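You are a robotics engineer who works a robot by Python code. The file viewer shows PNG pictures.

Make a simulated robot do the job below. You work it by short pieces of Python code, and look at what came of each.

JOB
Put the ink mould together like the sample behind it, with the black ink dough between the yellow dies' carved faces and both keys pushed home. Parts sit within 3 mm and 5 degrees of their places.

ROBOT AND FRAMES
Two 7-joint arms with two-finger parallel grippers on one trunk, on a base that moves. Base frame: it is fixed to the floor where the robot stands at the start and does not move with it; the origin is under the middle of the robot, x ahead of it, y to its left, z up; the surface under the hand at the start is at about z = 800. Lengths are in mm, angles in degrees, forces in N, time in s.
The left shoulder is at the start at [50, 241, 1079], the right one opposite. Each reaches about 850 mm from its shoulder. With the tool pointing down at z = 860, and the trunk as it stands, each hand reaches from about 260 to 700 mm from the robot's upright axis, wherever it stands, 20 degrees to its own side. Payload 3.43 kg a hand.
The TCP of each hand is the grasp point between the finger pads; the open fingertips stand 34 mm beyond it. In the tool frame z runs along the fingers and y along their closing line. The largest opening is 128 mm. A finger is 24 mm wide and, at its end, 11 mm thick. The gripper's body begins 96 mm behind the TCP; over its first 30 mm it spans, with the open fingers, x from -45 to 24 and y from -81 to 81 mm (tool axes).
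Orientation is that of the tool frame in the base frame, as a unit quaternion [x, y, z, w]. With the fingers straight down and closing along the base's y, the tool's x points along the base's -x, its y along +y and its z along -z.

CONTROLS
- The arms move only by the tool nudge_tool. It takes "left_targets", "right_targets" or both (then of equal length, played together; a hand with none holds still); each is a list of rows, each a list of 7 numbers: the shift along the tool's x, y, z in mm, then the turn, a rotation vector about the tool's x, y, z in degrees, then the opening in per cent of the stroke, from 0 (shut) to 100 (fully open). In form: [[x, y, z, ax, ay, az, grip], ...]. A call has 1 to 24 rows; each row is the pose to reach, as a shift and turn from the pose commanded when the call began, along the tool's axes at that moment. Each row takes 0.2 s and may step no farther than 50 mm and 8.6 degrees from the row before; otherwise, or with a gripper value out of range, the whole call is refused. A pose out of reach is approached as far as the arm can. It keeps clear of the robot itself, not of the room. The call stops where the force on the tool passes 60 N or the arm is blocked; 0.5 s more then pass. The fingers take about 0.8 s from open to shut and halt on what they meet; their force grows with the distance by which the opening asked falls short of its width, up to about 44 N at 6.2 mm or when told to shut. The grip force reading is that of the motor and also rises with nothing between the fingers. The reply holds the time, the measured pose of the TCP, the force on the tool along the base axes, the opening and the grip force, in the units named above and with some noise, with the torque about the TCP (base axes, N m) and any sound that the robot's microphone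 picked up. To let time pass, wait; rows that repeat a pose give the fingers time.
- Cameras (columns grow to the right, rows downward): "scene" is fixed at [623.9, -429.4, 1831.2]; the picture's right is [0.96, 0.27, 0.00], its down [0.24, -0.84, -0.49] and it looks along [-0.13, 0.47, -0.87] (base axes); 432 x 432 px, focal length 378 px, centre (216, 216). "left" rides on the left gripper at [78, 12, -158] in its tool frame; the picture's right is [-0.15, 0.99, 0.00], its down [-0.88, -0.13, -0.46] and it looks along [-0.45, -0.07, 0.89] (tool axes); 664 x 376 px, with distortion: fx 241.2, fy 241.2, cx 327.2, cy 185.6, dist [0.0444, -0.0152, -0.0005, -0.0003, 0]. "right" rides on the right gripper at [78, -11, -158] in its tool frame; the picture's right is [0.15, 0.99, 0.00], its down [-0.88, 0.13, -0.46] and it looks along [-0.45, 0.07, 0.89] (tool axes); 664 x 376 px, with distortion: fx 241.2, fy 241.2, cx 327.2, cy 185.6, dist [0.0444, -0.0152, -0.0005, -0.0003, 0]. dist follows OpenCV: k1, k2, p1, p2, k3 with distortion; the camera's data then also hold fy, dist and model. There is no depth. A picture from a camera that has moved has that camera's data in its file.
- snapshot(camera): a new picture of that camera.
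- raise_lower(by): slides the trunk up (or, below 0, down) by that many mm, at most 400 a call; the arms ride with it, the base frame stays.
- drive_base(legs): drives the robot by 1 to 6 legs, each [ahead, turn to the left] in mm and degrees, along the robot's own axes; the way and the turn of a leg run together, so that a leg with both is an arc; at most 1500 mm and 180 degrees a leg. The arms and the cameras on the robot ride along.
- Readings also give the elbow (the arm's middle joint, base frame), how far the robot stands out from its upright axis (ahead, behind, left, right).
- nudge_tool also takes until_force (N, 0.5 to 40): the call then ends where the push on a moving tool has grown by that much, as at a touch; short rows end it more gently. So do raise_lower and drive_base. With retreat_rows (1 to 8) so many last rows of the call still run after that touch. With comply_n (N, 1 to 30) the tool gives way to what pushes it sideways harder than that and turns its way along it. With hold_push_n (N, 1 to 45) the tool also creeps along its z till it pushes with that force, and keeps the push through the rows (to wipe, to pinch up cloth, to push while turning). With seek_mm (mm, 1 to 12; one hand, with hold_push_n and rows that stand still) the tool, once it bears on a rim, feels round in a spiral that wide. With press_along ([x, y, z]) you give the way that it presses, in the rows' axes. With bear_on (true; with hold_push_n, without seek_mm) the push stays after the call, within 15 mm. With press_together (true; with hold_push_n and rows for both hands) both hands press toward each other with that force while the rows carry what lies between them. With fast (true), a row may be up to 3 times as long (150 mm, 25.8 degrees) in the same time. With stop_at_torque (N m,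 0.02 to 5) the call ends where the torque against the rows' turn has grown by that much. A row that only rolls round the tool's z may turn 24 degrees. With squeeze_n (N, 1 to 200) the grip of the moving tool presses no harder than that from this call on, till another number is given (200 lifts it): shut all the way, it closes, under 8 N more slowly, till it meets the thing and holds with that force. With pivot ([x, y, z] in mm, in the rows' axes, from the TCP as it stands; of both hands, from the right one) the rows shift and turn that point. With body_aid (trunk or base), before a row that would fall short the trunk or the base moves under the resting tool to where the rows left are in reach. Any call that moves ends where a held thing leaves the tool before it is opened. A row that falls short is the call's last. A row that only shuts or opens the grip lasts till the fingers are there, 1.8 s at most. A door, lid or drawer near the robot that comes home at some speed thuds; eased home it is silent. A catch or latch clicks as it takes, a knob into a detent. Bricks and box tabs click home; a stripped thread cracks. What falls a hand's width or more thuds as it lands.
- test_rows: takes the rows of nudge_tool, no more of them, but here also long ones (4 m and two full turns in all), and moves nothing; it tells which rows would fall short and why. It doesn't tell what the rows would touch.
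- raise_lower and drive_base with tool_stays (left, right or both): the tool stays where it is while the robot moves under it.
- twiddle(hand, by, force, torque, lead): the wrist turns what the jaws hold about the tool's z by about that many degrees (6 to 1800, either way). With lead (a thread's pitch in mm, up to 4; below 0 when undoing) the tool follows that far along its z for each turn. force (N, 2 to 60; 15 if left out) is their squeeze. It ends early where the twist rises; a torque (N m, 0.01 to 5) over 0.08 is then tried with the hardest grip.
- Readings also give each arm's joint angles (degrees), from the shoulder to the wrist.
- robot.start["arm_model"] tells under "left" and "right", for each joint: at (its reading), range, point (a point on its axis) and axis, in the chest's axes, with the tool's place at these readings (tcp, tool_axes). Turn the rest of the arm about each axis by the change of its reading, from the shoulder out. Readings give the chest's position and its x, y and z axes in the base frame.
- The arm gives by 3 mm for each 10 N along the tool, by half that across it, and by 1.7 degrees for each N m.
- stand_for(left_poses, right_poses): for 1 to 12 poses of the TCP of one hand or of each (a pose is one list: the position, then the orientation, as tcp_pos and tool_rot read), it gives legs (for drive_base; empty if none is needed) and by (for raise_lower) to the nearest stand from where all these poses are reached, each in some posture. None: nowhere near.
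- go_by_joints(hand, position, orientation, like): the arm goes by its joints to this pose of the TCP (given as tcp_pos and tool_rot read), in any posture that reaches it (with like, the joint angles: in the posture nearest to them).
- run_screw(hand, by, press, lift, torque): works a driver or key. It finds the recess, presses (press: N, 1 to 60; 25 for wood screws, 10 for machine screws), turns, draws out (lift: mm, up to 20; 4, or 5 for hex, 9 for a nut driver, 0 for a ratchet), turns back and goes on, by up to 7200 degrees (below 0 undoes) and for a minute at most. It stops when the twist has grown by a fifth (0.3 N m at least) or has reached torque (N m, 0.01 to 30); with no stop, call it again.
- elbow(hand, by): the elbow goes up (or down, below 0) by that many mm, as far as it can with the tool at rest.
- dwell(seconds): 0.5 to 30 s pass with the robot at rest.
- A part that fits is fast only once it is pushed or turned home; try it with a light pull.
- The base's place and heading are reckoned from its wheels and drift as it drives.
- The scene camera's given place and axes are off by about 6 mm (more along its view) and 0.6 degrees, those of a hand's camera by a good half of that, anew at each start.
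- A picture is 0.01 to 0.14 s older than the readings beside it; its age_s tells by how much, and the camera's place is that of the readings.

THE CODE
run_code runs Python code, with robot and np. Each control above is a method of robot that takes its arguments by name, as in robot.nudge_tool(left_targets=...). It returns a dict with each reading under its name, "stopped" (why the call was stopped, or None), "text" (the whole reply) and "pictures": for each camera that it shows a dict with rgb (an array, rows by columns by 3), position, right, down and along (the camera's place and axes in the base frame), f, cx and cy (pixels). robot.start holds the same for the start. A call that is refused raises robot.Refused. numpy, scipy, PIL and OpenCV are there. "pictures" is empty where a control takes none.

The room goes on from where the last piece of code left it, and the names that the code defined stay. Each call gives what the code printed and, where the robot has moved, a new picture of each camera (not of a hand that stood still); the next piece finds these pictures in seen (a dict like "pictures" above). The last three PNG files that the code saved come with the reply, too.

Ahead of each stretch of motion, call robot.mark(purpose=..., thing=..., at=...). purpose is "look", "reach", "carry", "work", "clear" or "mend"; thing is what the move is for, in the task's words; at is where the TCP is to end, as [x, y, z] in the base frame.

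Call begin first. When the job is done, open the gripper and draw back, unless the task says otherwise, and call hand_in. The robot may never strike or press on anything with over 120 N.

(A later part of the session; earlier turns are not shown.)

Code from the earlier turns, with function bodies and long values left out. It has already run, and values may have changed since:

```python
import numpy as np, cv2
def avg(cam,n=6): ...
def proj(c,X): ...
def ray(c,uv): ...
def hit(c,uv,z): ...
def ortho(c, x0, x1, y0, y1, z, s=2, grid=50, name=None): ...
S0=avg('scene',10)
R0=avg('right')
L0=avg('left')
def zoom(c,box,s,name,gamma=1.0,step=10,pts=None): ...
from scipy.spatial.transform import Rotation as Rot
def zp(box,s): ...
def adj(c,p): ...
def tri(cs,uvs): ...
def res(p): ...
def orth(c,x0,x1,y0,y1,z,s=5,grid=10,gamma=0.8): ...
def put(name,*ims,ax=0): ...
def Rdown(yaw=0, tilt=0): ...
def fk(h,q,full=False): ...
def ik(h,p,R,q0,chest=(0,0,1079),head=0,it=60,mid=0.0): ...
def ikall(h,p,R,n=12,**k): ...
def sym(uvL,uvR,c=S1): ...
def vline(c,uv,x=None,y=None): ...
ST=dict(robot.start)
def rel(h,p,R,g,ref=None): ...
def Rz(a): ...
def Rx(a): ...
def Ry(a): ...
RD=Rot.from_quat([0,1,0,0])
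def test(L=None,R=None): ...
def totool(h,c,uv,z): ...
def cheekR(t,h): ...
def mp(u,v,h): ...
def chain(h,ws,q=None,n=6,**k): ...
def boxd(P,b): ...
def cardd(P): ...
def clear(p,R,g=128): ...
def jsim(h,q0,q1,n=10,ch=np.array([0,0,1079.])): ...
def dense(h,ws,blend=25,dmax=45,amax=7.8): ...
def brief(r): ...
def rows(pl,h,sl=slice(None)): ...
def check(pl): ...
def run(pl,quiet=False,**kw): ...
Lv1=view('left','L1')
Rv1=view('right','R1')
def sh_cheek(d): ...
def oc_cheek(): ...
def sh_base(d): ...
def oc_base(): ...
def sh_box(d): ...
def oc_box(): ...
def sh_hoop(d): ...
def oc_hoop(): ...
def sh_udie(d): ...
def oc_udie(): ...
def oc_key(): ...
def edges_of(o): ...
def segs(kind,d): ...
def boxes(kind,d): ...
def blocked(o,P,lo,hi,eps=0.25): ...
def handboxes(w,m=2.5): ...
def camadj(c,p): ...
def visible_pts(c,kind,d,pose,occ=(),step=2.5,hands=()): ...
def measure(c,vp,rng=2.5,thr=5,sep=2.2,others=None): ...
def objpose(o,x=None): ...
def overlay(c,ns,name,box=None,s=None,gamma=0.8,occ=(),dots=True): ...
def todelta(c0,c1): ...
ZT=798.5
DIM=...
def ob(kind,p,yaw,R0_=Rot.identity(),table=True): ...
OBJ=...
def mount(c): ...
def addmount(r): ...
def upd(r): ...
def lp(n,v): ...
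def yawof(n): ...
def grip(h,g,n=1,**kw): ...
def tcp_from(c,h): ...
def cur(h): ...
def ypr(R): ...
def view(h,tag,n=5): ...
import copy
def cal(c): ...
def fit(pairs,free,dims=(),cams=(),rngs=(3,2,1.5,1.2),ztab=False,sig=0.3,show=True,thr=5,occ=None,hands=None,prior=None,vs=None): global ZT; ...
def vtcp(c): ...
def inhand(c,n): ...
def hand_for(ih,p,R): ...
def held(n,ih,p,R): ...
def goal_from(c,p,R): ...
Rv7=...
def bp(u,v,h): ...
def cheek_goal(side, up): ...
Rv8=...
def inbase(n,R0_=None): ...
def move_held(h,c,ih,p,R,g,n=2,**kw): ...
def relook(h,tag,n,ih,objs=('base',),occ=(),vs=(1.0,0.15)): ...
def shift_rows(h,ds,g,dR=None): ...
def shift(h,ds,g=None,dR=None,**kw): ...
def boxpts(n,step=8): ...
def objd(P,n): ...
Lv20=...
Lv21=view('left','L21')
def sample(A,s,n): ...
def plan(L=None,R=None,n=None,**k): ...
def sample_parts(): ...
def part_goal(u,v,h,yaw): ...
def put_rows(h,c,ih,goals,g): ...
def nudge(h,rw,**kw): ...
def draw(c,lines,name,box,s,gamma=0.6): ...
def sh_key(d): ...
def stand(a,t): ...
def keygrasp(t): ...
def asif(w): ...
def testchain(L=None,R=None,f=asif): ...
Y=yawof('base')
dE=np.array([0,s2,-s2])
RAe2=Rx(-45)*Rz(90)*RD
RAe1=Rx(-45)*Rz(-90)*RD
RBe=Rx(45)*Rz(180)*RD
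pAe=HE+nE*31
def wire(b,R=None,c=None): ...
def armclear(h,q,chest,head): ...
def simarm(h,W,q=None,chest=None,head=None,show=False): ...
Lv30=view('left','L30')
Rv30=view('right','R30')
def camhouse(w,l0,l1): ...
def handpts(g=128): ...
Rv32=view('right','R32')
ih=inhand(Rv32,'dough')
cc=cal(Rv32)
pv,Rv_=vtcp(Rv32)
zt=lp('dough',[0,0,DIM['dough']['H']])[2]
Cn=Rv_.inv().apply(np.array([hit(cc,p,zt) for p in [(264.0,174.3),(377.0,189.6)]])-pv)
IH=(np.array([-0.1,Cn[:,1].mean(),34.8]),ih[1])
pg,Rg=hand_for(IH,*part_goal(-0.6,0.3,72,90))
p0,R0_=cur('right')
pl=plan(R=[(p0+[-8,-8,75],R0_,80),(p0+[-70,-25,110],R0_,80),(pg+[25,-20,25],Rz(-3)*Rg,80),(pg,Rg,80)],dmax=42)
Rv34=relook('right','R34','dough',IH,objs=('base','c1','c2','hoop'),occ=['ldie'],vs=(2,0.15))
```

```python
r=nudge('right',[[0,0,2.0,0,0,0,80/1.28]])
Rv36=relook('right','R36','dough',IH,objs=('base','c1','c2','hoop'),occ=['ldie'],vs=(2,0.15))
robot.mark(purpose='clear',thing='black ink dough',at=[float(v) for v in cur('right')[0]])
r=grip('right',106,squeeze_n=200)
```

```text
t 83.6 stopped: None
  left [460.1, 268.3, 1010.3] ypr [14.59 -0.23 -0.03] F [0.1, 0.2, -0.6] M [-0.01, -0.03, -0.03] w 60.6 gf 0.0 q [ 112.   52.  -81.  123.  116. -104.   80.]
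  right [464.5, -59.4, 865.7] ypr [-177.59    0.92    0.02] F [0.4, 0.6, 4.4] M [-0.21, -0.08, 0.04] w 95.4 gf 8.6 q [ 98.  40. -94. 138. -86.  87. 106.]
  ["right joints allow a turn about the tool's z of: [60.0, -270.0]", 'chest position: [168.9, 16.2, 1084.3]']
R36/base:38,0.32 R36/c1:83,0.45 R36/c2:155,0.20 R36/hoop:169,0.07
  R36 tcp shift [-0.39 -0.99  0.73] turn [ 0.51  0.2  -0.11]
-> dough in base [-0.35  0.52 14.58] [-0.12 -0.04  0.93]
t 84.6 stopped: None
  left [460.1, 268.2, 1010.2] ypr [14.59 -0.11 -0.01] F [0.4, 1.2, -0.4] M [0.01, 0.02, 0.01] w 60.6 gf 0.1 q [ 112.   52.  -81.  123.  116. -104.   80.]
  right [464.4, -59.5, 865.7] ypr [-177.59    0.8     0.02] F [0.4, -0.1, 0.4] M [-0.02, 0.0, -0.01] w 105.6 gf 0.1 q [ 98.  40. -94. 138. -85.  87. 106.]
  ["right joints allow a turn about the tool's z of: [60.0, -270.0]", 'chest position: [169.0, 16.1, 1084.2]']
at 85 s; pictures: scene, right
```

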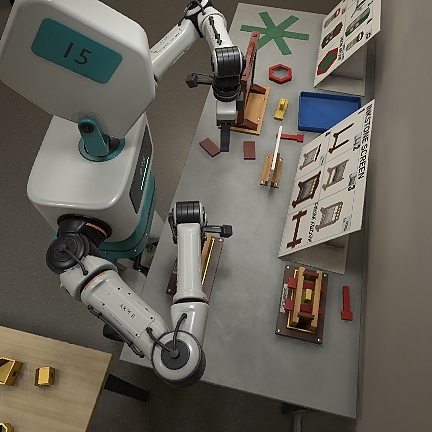

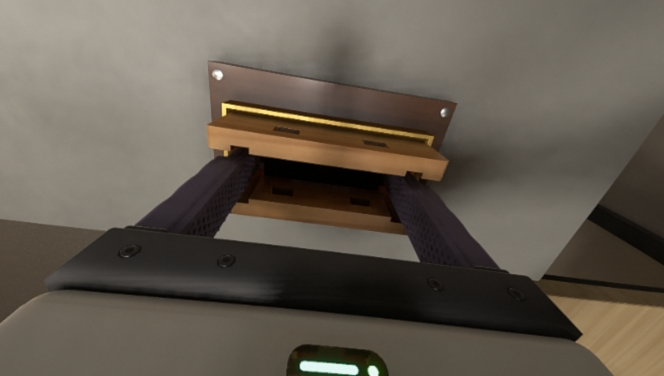

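```python
OBJ['dough']['p'],OBJ['dough']['R']=part_goal(-.35,.5,12.5,90)
_=fit([(Lv30,['udie']),(R0,['udie']),(Rv1,['udie']),(S0,['udie'])],{'udie':'xyc'},rngs=(2,1.2))
def lean(R,a): return R*Rot.from_euler('y',-a,degrees=True)   # wrist leans toward the camera's side
Re2=Rz(yawof('e2')+180)*RD; Re1=Rz(yawof('e1'))*RD; Ru=Rz(yawof('udie')+180)*RD; Rk2=Rz(yawof('k2')+180)*RD
def path(ws,n=5):
    out=[]
    for a,b in zip(ws[:-1],ws[1:]):
        rv=(a[1].inv()*b[1]).as_rotvec()
        out+=[(np.array(a[0])*(1-t)+np.array(b[0])*t,a[1]*Rot.from_rotvec(rv*t),60) for t in np.arange(1,n+1)/n]
    return out
for up in (90,120,140):
    ch=np.array(ST['chest position'])+[0,0,up]; p0,R0_=cur('left'); print('up',up)
    a=(p0+[0,0,up],R0_); e2a=(lp('e2',[0,0,150]),Re2); e2b=(lp('e2',[8,0,36]),Re2); ho=(pAe+[0,0,20],RAe2)
    q=simarm('left',path([a,e2a,e2b]),chest=ch); print('   hand',clear(*e2b,60))
    e1a=(lp('e1',[0,0,130]),Re1); e1b=(lp('e1',[0,0,36]),Re1); h1=(pAe+[0,0,20],RAe1)
    q=simarm('left',path([e2b,e2a,ho,([430,300,980],Rz(20)*RD),e1a,e1b]),q,chest=ch); print('   hand',clear(*e1b,60))
    ua=(lp('udie',[0,0,230]),Ru); ub=(lp('udie',[0,0,58]),Ru)
    q=simarm('left',path([e1b,e1a,h1,([560,300,1060],Rz(60)*RD),([590,480,1060],Rz(130)*RD),ua,ub]),q,chest=ch); print('   hand',clear(*ub,45))
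    m=(bp(0,0,82),Rz(Y)*RD); ka=(lp('k2',[-10,0,200]),Rk2); kb=(lp('k2',[-10,0,36]),Rk2)
    q=simarm('left',path([ub,ua,([590,480,1040],Rz(130)*RD),([540,200,1020],Rz(60)*RD),m,([560,200,1000],Rk2),ka,kb]),q,chest=ch); print('   hand',clear(*kb,45))
```

```text
L30/udie:69,0.08 R0/udie:71,0.16 R1/udie:23,0.18 S0/udie:13,0.11
udie [589.01 604.74 799.77] ypr [-2.65  0.    0.  ] sd [0.07 0.14 0.15]
up 90
left arm nearest ('screen', 22) ik error 0 end q [  87.   62. -106.  111.   82.  -73.  145.] elbow [ 289.  552. 1160.]
   hand ('panel', 2, 802)
left arm nearest ('crest', 36) ik error 0 end q [  78.   82. -103.  138.   70.  -75.   14.] elbow [ 185.  572. 1157.]
   hand ('screen', 34, 802)
left arm nearest ('crest', 23) ik error 0 end q [  92.   59. -111.   63.  100.  -74.  169.] elbow [ 306.  545. 1175.]
   hand ('screenfeet', 35, 824)
left arm nearest ('crest', 13) ik error 0 end q [  85.   41. -102.   56.   95.  -75.   13.] elbow [ 385.  491. 1148.]
   hand ('tray', 1, 802)
up 120
left arm nearest ('screen', 26) ik error 0 end q [  83.   61. -107.  109.   79.  -70.  145.] elbow [ 294.  549. 1179.]
   hand ('panel', 2, 802)
left arm nearest ('crest', 42) ik error 0 end q [  76.   80. -108.  135.   65.  -70.   15.] elbow [ 195.  571. 1180.]
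   hand ('screen', 34, 802)
left arm nearest ('crest', 29) ik error 0 end q [  88.   58. -111.   60.  101.  -70.  169.] elbow [ 312.  542. 1192.]
   hand ('screenfeet', 35, 824)
left arm nearest ('crest', 26) ik error 0 end q [  82.   40. -104.   53.   97.  -71.   11.] elbow [ 390.  485. 1166.]
   hand ('tray', 1, 802)
up 140
left arm nearest ('screen', 29) ik error 0 end q [  81.   60. -107.  107.   77.  -67.  145.] elbow [ 299.  546. 1191.]
   hand ('panel', 2, 802)
left arm nearest ('screen', 44) ik error 0 end q [  75.   78. -111.  133.   62.  -67.   16.] elbow [ 204.  570. 1196.]
   hand ('screen', 34, 802)
left arm nearest ('crest', 33) ik error 0 end q [  85.   57. -111.   59.  101.  -68.  168.] elbow [ 317.  539. 1203.]
   hand ('screenfeet', 35, 824)
left arm nearest ('crest', 34) ik error 0 end q [  80.   38. -105.   51.   97.  -69.   10.] elbow [ 394.  479. 1176.]
   hand ('tray', 1, 802)
at 85 s; pictures: none, as the robot has not moved
```

```python
robot.mark(purpose='clear',thing='black ink dough',at=[float(v) for v in cur('right')[0]+[0,0,125]])
r=upd(robot.raise_lower(by=125,until_force=12)); brief(r); print(r['trunk travel left (down, up)'],r['chest axes'])
Rv37=view('right','R37'); Lv37=view('left','L37')
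MOULD=['base','c1','c2','hoop']
_=fit([(Rv37,MOULD),(Lv37,MOULD+['e1','e2','udie'])],{'c1':'xy','c2':'xy','hoop':'xy'},vs=(2,0.2),rngs=(3,2,1.2),occ=['ldie','dough'])
print([inbase(n)[0] for n in('c1','c2','hoop')])
overlay(Rv37,MOULD+['dough','ldie'],'a.png',gamma=0.5); overlay(Lv37,MOULD+['dough','ldie'],'b.png',gamma=0.5)
```

```text
t 93.1 stopped: None
  left [459.6, 268.1, 1134.4] ypr [14.59 -0.23 -0.03] F [-0.1, 0.4, 0.6] M [-0.02, 0.0, -0.04] w 60.6 gf 0.0 q [ 112.   52.  -81.  123.  116. -104.   80.]
  right [464.2, -60.7, 990.6] ypr [-177.59    0.8     0.02] F [0.2, 0.7, 0.6] M [0.01, -0.02, 0.0] w 105.6 gf 0.1 q [ 98.  40. -94. 138. -85.  87. 106.]
  ['chest position: [169.2, 15.7, 1209.1]']
[-381.0, 20.0] [[0.9851, 0.1721, 0.0], [-0.1721, 0.9851, 0.0], [0.0, 0.0, 1.0]]
R37/base:95,0.16 R37/c1:75,0.08 R37/c2:58,0.07 R37/hoop:23,0.08 L37/base:91,0.09 L37/c1:65,0.16 L37/c2:18,0.20 L37/hoop:34,0.08 L37/e1:23,0.30 L37/e2:11,0.04 L37/udie:46,0.18
c1 [441.83 -60.66 817.8 ] ypr [2.45 0.   0.  ] sd [0.13 0.17]
c2 [487.5  -58.87 818.08] ypr [2.5 0.  0. ] sd [0.15 0.21]
hoop [464.53 -59.39 817.35] ypr [2.37 0.   0.  ] sd [0.27 0.09]
  R37 tcp shift [-0.42 -0.85  0.01] turn [ 0.09 -0.02  0.18]
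  L37 tcp shift [-1.81 -1.67 -0.44] turn [ 0.31 -0.31  0.09]
[array([-23.04,   0.52,   0.45]), array([22.67,  0.43,  0.74]), array([-0.3 ,  0.86,  0.  ])]
at 93 s; pictures: scene, right, left, a.png, b.png
```

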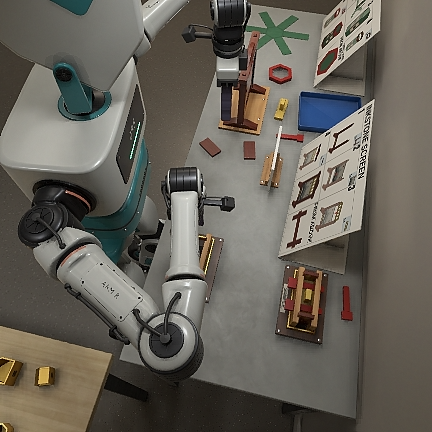

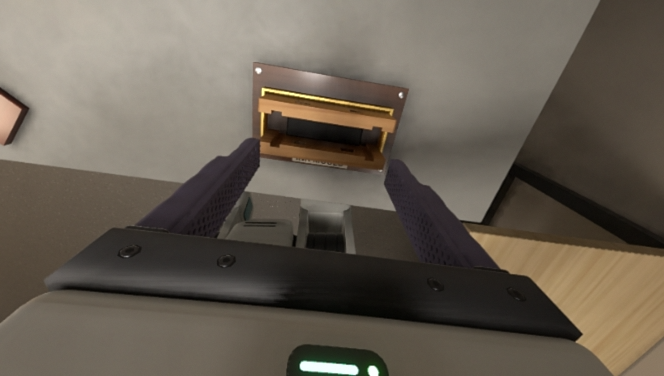

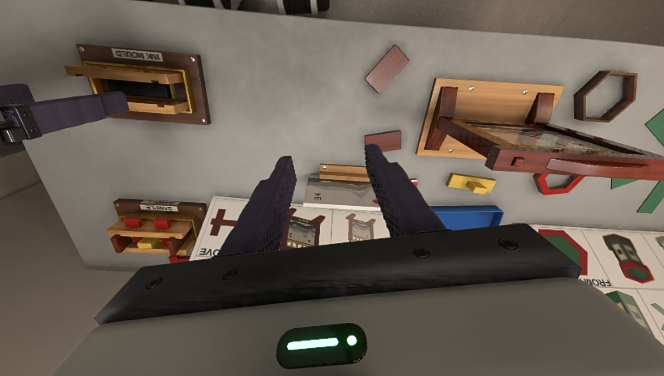

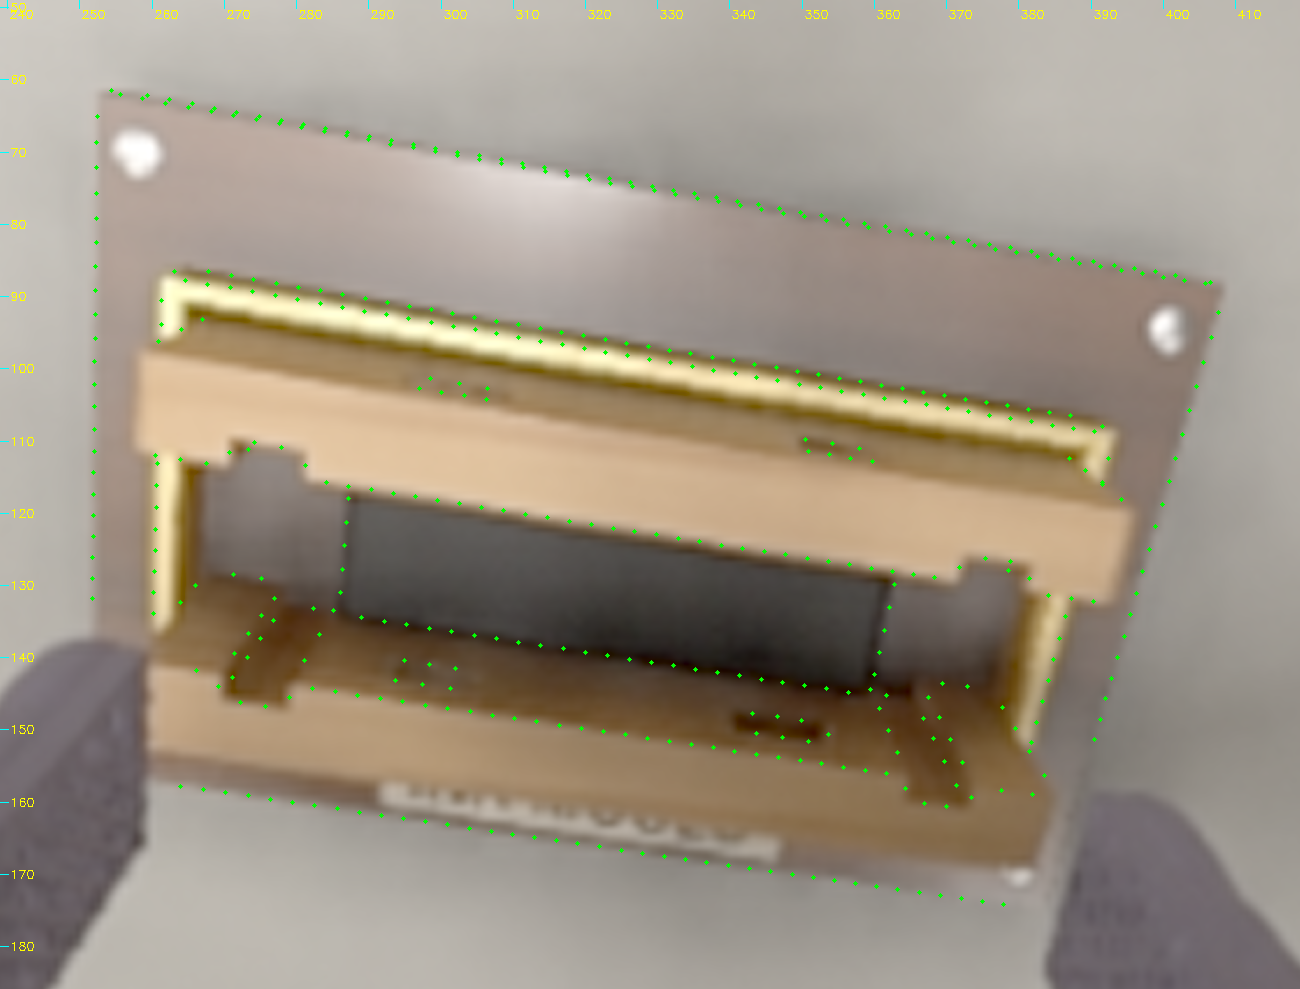

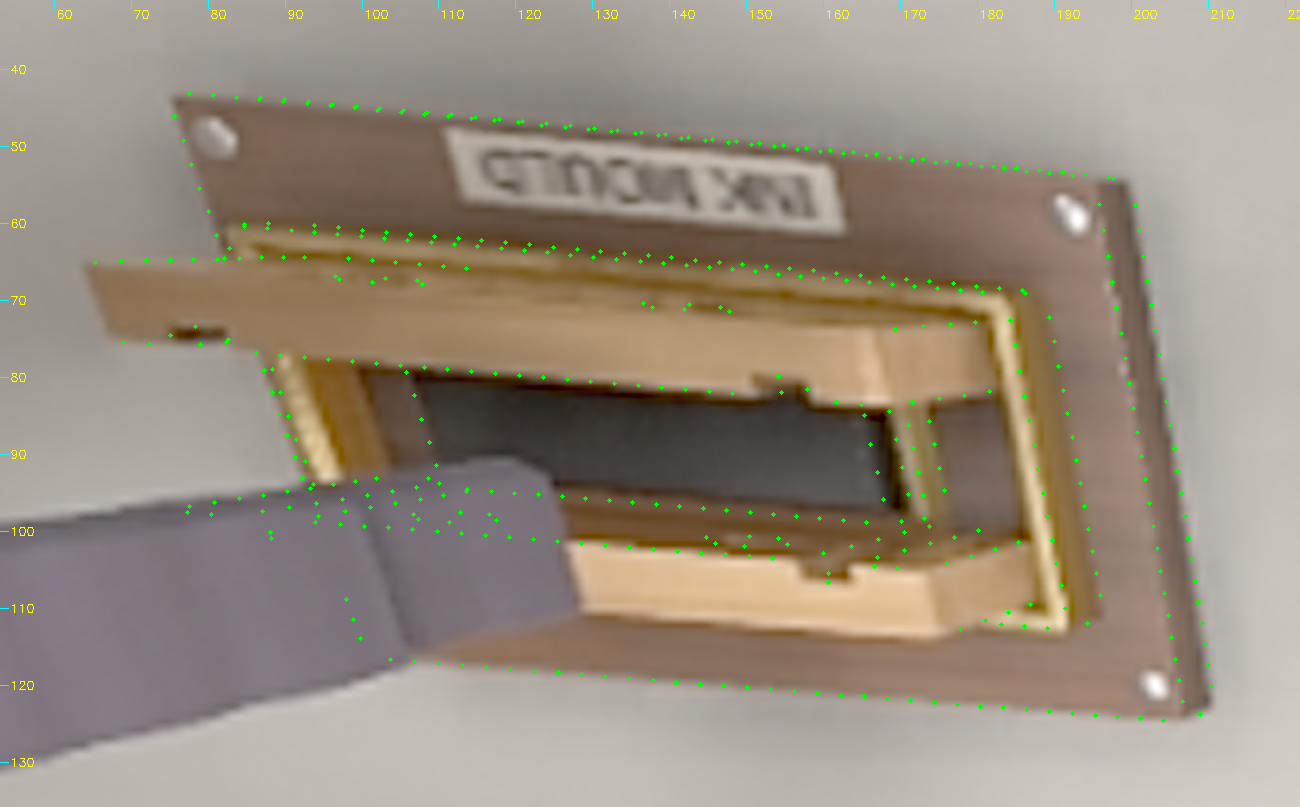

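```python
DIM['end'].update(a=37,b=19.3,H=9.8)
HE=np.array([525,0,975.]); pBe=HE-dE*41
waitB=pBe-dE*62
Re2=Rz(yawof('e2')+180)*RD; g=lp('e2',[0,0,36.5])-Re2.apply([0,1.0,0])
pg,Rg=goal_from(Lv37,g,Re2); print(pg,ypr(Rg))
plL=plan(L=[(pg+[-4,-25,150],Rz(-6)*Rg,58),(pg+[0,0,70],Rg,58),(pg+[0,0,25],Rg,58)],dmax=40)['left']
plR=plan(R=[(waitB,RBe,32)],n=9)['right']; plR+=[plR[-1]]*(len(plL)-len(plR))
pl={'left':plL,'right':plR}
print([clear(*w) for w in plL]); simarm('left',plL); simarm('right',plR)
if check(pl):
    robot.mark(purpose='reach',thing='first end plate',at=[float(v) for v in pg])
    r=run(pl); print('arm',armclear('left',r['left_joint angles'],np.array(r['chest position']),9.9),r['left_elbow'])
    Lv38=view('left','L38')
    _=fit([(Lv38,['e2','e1','udie'])],{},vs=(2,0.15),rngs=(3,2,1.2)); _=fit([(Lv38,['e2'])],{'e2':'xyc'},rngs=(1.5,1.2))
    ih=inhand(Lv38,'e2'); print(ih[0],ih[1].as_matrix().round(4).tolist())
    overlay(Lv38,['e2','e1'],'a.png')
```

```text
[519.83 389.8  835.72] [104.34   0.22   0.38]
[('screen', 157, 1094), ('screen', 144, 1080), ('screen', 133, 1066), ('screen', 124, 1052), ('screen', 116, 1038), ('screen', 110, 1024), ('screen', 104, 1011), ('panel', 90, 997), ('panel', 77, 983), ('panel', 65, 969), ('panel', 53, 954), ('panel', 43, 919), ('panel', 35, 881), ('panelstand', 22, 850), ('panelstand', 16, 832), ('panelstand', 16, 826)]
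left arm nearest ('screen', 40) ik error 0 end q [  86.   63. -106.  110.   82.  -72.  143.] elbow [ 286.  552. 1192.]
right arm nearest ('sample', 291) ik error 0 end q [ 86.  81. -84. 136. -66.  52.  57.] elbow [ 377. -501. 1206.]
left 16 rows; nearest ('panelstand', 16) lowest 826
right 16 rows; nearest ('sample', 229) lowest 957
every row is in reach
t 96.9 stopped: None
  left [518.4, 391.3, 858.0] ypr [104.38   0.37   0.29] F [0.5, 0.1, 0.1] M [0.01, 0.01, 0.01] w 58.0 gf 0.0 q [  84.   63. -105.  109.   81.  -72.  142.]
  right [524.7, -73.1, 1047.2] ypr [-179.68    0.13  -45.03] F [-0.2, 0.3, 0.2] M [-0.01, 0.01, -0.01] w 32.4 gf 0.0 q [ 84.  81. -83. 136. -67.  52.  56.]
  ["left joints allow a turn about the tool's z of: [310.0, -30.0]", "right joints allow a turn about the tool's z of: [110.0, -230.0]", 'chest position: [169.6, 15.0, 1212.0]']
arm ('screen', 39) [283.8, 552.6, 1190.9]
L38/e2:104,0.29 L38/e1:79,0.09
  L38 tcp shift [-0.06 -1.19  0.05] turn [ 0.72 -0.07  0.11]
L38/e2:104,0.29
e2 [518.61 389.6  799.77] ypr [-75.16   0.     0.  ] sd [0.05 0.05 0.12]
[ 0.19  1.01 59.86] [[0.9999, -0.0102, -0.0075], [-0.0101, -0.9999, 0.0027], [-0.0076, -0.0026, -1.0]]
at 97 s; pictures: scene, right, left, a.png
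```

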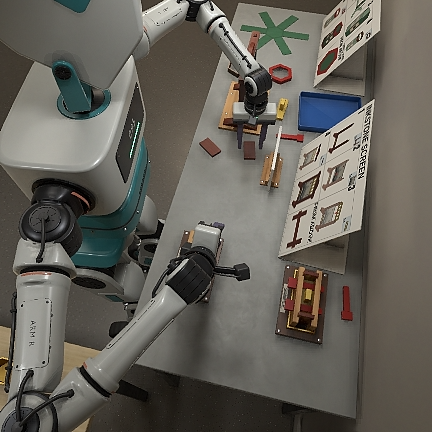

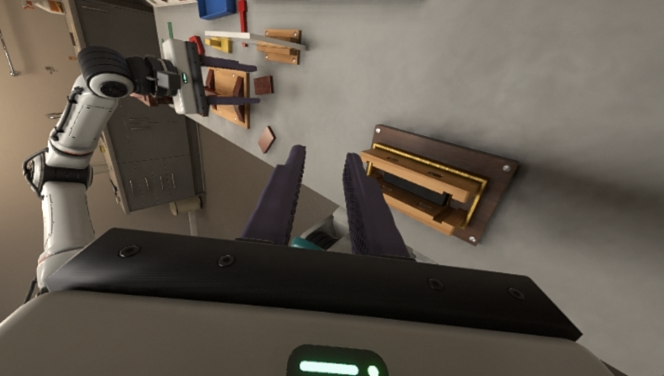

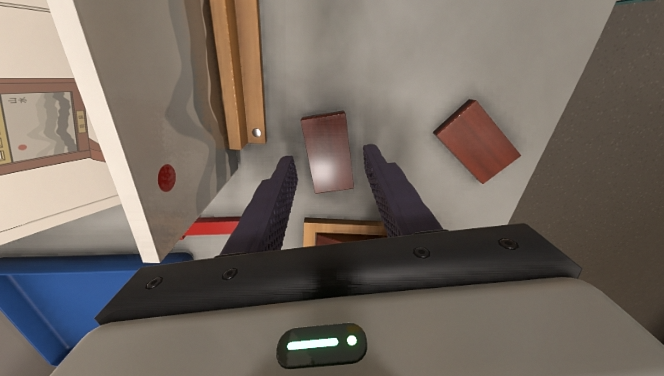

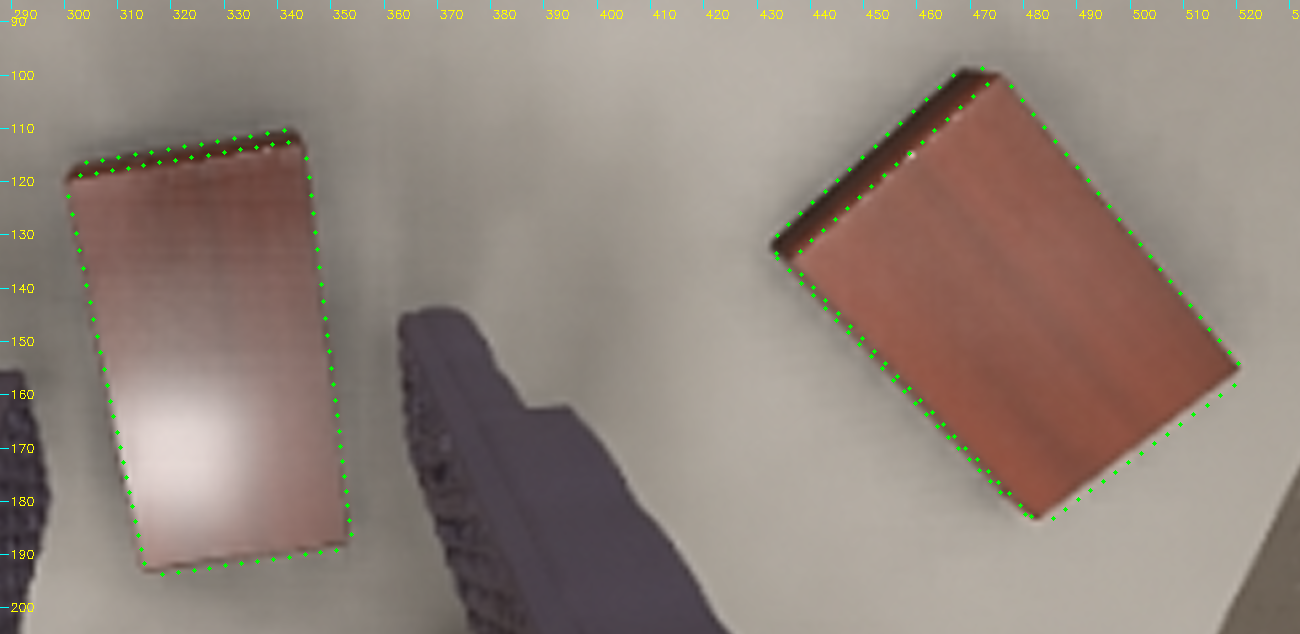

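```python
r=nudge('left',[[0,0,z,0,0,-0.3,56/1.28] for z in (8,16,21,23)],until_force=6)
if not r['stopped']:
    r=grip('left',25)
    Lv39=view('left','L39'); OBJ['e2_0']=copy.deepcopy(OBJ['e2'])
    _=fit([(Lv39,['e1'])],{},vs=(1,0.08),rngs=(3,2,1.2)); _=fit([(Lv39,['e2'])],{'e2':'xyc'},rngs=(2.5,1.5,1.2))
    IH=inhand(Lv39,'e2'); print(IH[0],IH[1].as_matrix().round(4).tolist())
    overlay(Lv39,['e2','e1'],'a.png')
```

```text
t 98.3 stopped: None
  left [520.4, 391.2, 836.9] ypr [104.54   0.12   0.34] F [1.0, 1.1, 0.6] M [0.02, 0.02, 0.0] w 56.0 gf 0.0 q [  81.   62. -105.  107.   79.  -70.  143.]
  right [524.9, -73.3, 1047.5] ypr [-179.68    0.13  -45.03] F [0.0, 0.1, 0.4] M [0.0, 0.02, 0.0] w 32.4 gf 0.1 q [ 84.  81. -83. 136. -67.  52.  56.]
  ["left joints allow a turn about the tool's z of: [310.0, -30.0]", 'chest position: [169.7, 15.0, 1211.8]']
t 98.8 stopped: None
  left [520.3, 391.1, 837.0] ypr [104.54   0.12   0.34] F [0.8, 0.3, 0.2] M [0.01, 0.01, -0.03] w 37.4 gf 43.7 q [  81.   62. -105.  107.   79.  -70.  143.]
  right [524.9, -73.3, 1047.5] ypr [-179.68    0.13  -45.03] F [0.8, 0.1, 0.1] M [0.02, 0.01, 0.04] w 32.4 gf 0.1 q [ 84.  81. -83. 136. -67.  52.  56.]
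  ["left joints allow a turn about the tool's z of: [310.0, -30.0]", 'chest position: [169.7, 15.0, 1211.8]']
L39/e1:91,0.08
  L39 tcp shift [ 3.45 -1.02  4.42] turn [0.08 0.17 0.07]
L39/e2:56,0.32
e2 [518.02 389.82 799.77] ypr [-75.12   0.     0.  ] sd [0.15 0.07 0.28]
[-1.51  5.88 42.42] [[1.0, -0.0037, 0.0006], [-0.0037, -0.9999, 0.0099], [0.0006, -0.0099, -1.0]]
at 99 s; pictures: scene, left, a.png
```

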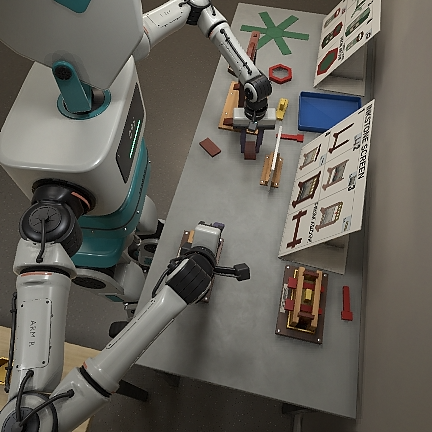

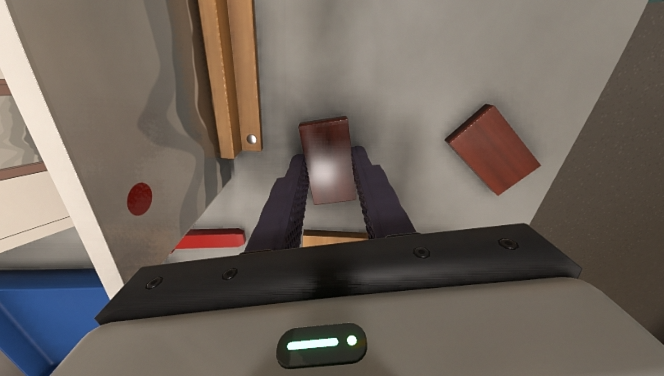

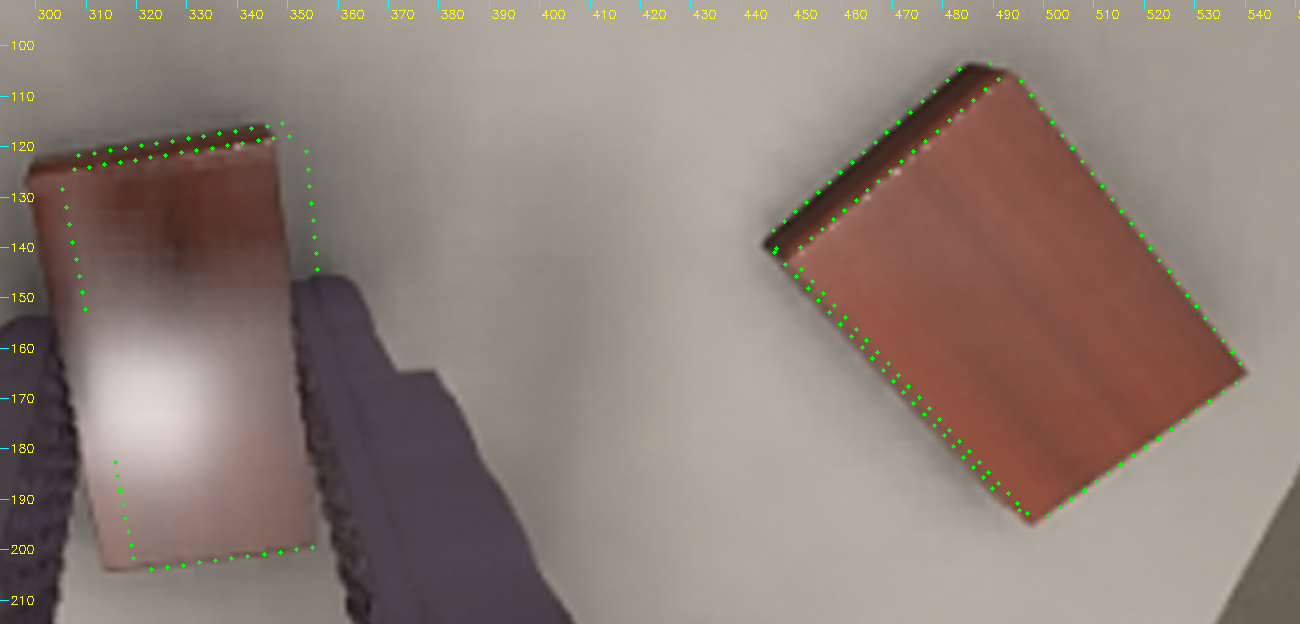

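```python
_segs0,_boxes0=segs,boxes
def ring(P): return [[P[i],P[(i+1)%len(P)]] for i in range(len(P))]
def end_segs(d):
    a,b,H,c=d['a'],d['b'],d['H'],d['c']; S=[]
    for s in(-1,1):
        S+=ring([[s*(a-c),-b,0],[s*(a-c),b,0],[s*(a-c),b,H],[s*(a-c),-b,H]])+ring([[s*a,c-b,c],[s*a,b-c,c],[s*a,b-c,H-c],[s*a,c-b,H-c]])
        S+=[[[c-a,s*b,z],[a-c,s*b,z]] for z in(0,H)]
    return np.array(S,float)
def end_boxes(d):
    a,b,H,c=d['a'],d['b'],d['H'],d['c']; return np.array([[c-a,-b,0],[-a,c-b,c],[c/2-a,c/2-b,c/2]]),np.array([[a-c,b,H],[a,b-c,H-c],[a-c/2,b-c/2,H-c/2]])
CUS={'end':(end_segs,end_boxes)}
def segs(kind,d): return CUS[kind][0](d) if kind in CUS else _segs0(kind,d)
def boxes(kind,d): return CUS[kind][1](d) if kind in CUS else _boxes0(kind,d)
DIM['end']=dict(a=37.2,b=19.2,H=9.7,c=1.8)
OBJ['e2']=copy.deepcopy(OBJ['e2_0']); Lv38['dv']=np.zeros(6); Lv39['dv']=np.zeros(6)
_=fit([(c,['e1','e2']) for c in (L0,R0,Lv1,Rv7,Lv20,Lv21,Lv30)],{'e1':'xyc','e2':'xyc'},dims=[('end',a) for a in 'abHc'],rngs=(1.5,1.2,1.2),prior=2)
_=fit([(Lv38,['e1','e2']),(Lv39,['e1'])],{},vs=(1,0.1),rngs=(3,2,1.2)); print(inhand(Lv38,'e2')[0])
OBJ['e2_0']=copy.deepcopy(OBJ['e2']); ih=inhand(Lv39,'e2'); print(ih[0])
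held('e2',(np.array([ih[0][0],1.0,ih[0][2]]),ih[1]),*vtcp(Lv39))
_=fit([(Lv39,['e2'])],{'e2':'xyc'},rngs=(2.5,1.5,1.2)); IH=inhand(Lv39,'e2'); print(IH[0],IH[1].as_matrix().round(4).tolist())
overlay(Lv39,['e2','e1'],'a.png')
```

```text
L0/e1:15,0.18 L0/e2:13,0.07 R0/e1:49,0.08 R0/e2:27,0.08 L1/e1:18,0.08 L1/e2:56,0.08 R7/e1:46,0.18 R7/e2:26,0.13 L20/e1:141,0.17 L20/e2:23,0.17 L21/e1:194,0.11 L21/e2:11,0.14 L30/e1:23,0.17 L30/e2:20,0.09
e1 [386.09 366.53 799.77] ypr [-35.71   0.     0.  ] sd [0.05 0.06 0.04]
e2 [518.4  389.64 799.77] ypr [-75.45   0.     0.  ] sd [0.06 0.11 0.13]
end {'a': 36.93, 'b': 19.22, 'H': 9.87, 'c': 1.31}
L38/e1:49,0.08 L38/e2:55,0.27 L39/e1:82,0.21
  L38 tcp shift [-0.34  0.12  0.16] turn [0.01 0.06 0.1 ]
  L39 tcp shift [-0.21 -0.52 -0.7 ] turn [0.04 0.05 0.09]
[ 0.76  0.95 59.99]
[ 0.12  2.26 37.26]
L39/e2:26,0.17
e2 [519.65 389.12 799.76] ypr [-74.79   0.     0.  ] sd [0.12 0.4  0.16]
[ 0.94  1.19 37.26] [[1.0, -0.009, 0.0019], [-0.009, -0.9999, 0.0081], [0.0018, -0.0081, -1.0]]
at 99 s; pictures: a.png
```

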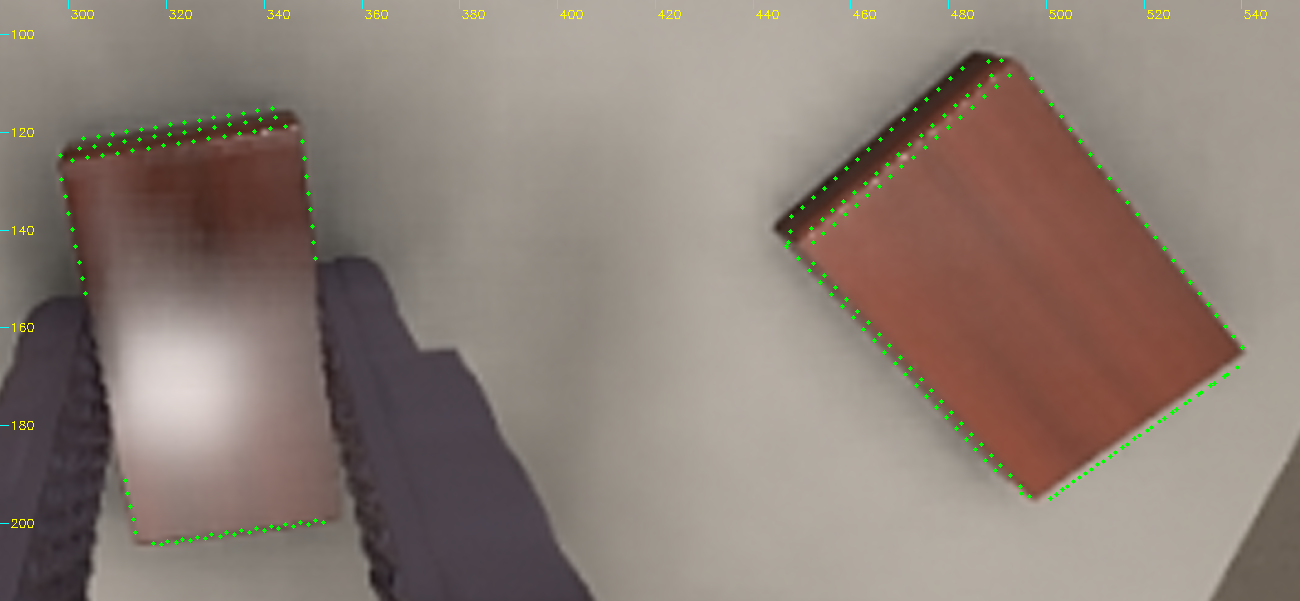

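```python
put('a.png',zoom(Lv39,(435,95,550,200),7,'a.png',0.6),zoom(Lv39,(290,105,365,215),7,'a.png',0.6),ax=1)
put('b.png',zoom(L0,(260,90,340,215),8,'b.png',0.6),zoom(Lv30,(370,30,445,110),9,'b.png',0.6),ax=1)
put('c.png',zoom(Rv30,(225,195,290,245),12,'c.png',0.7),zoom(Rv8,(595,265,664,310),11,'c.png',0.7))
```

```text
at 99 s; pictures: a.png, b.png, c.png
```

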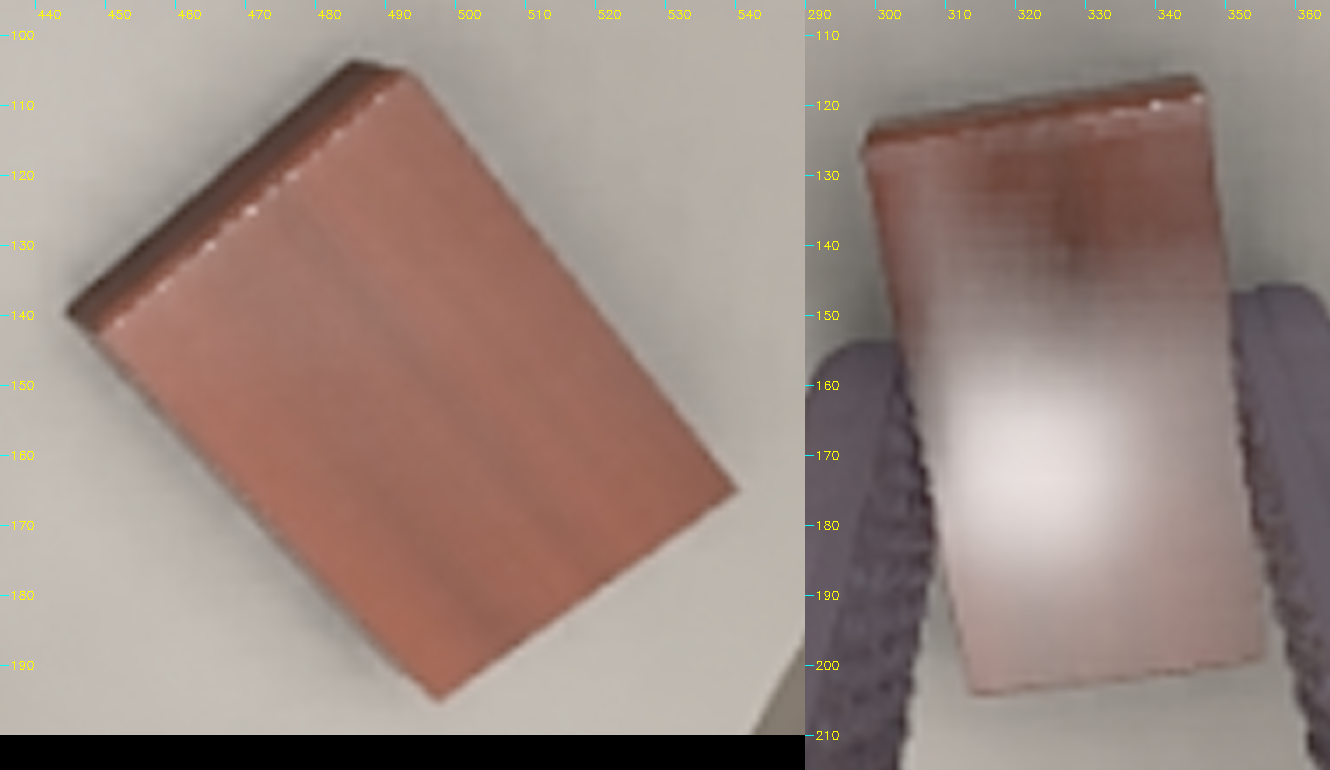

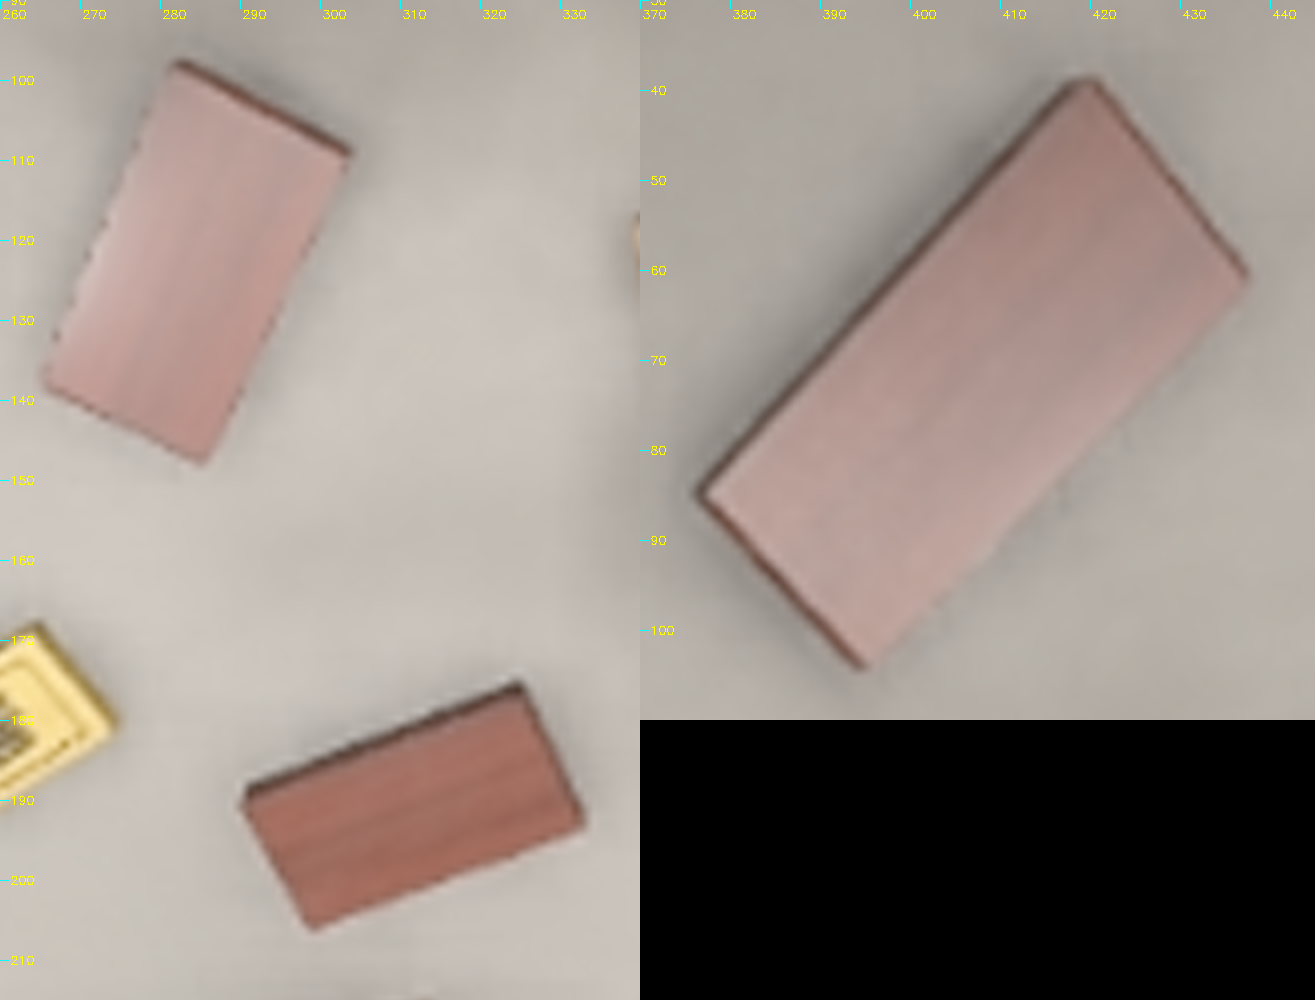

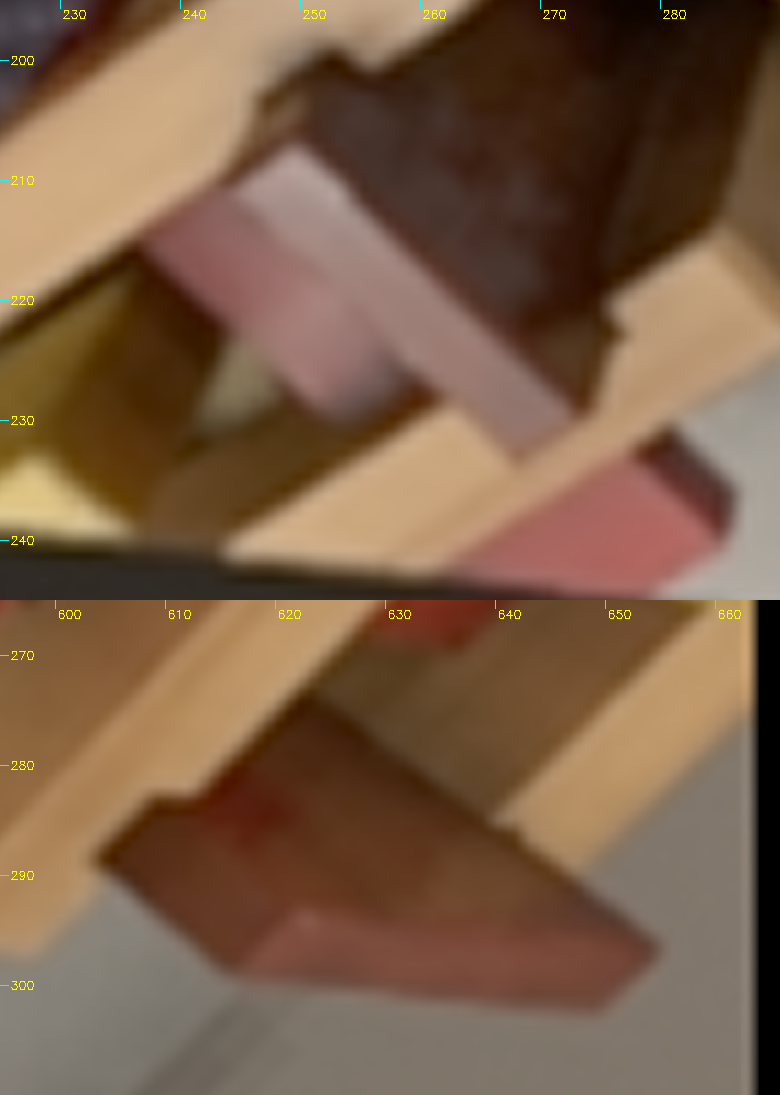

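```python
cc=cal(Rv30); T=np.array([hit(cc,p,ZT+17.6+74) for p in [(249.7,207),(272.7,229.4),(268,233.5),(244.2,211)]]); print('sample top',np.linalg.norm(T-np.roll(T,1,0),axis=1))
DIM['end']=dict(a=37.0,b=19.2,H=9.8,c=2.0); e2h=copy.deepcopy(OBJ['e2']); OBJ['e2']=copy.deepcopy(OBJ['e2_0'])
_=fit([(c,['e1','e2']) for c in (L0,R0,Lv1,Rv7,Lv20,Lv21,Lv30)],{'e1':'xyc','e2':'xyc'},dims=[('end',a) for a in 'aH'],rngs=(1.2,1.0),prior=2)
Lv39['dv']=Lv38['dv'].copy(); _=fit([(Lv39,['e1'])],{},vs=(1,0.1),rngs=(2,1.2))
a=overlay(Lv39,['e1'],'a.png',box=(435,95,550,200),s=7); b=overlay(Lv21,['e1'],'a.png',box=(430,0,590,125),s=6); put('a.png',a,b,ax=1)
OBJ['e2']=e2h; held('e2',IH,*vtcp(Lv39)); overlay(Lv39,['e2'],'b.png')
```

```text
sample top [ 8.13 35.75  8.05 36.7 ]
L0/e1:15,0.13 L0/e2:13,0.02 R0/e1:49,0.12 R0/e2:27,0.12 L1/e1:18,0.12 L1/e2:55,0.11 R7/e1:43,0.12 R7/e2:26,0.11 L20/e1:123,0.13 L20/e2:33,0.16 L21/e1:195,0.13 L21/e2:26,0.60 L30/e1:24,0.12 L30/e2:20,0.10
e1 [385.9  366.68 799.77] ypr [-35.7   0.    0. ] sd [0.04 0.04 0.04]
e2 [518.47 389.44 799.77] ypr [-75.55   0.     0.  ] sd [0.05 0.1  0.12]
end {'a': 37.44, 'b': 19.2, 'H': 9.8, 'c': 2.0}
L39/e1:78,0.23
  L39 tcp shift [-1.15  0.56  0.42] turn [-0.04 -0.05  0.09]
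at 99 s; pictures: a.png, b.png
```

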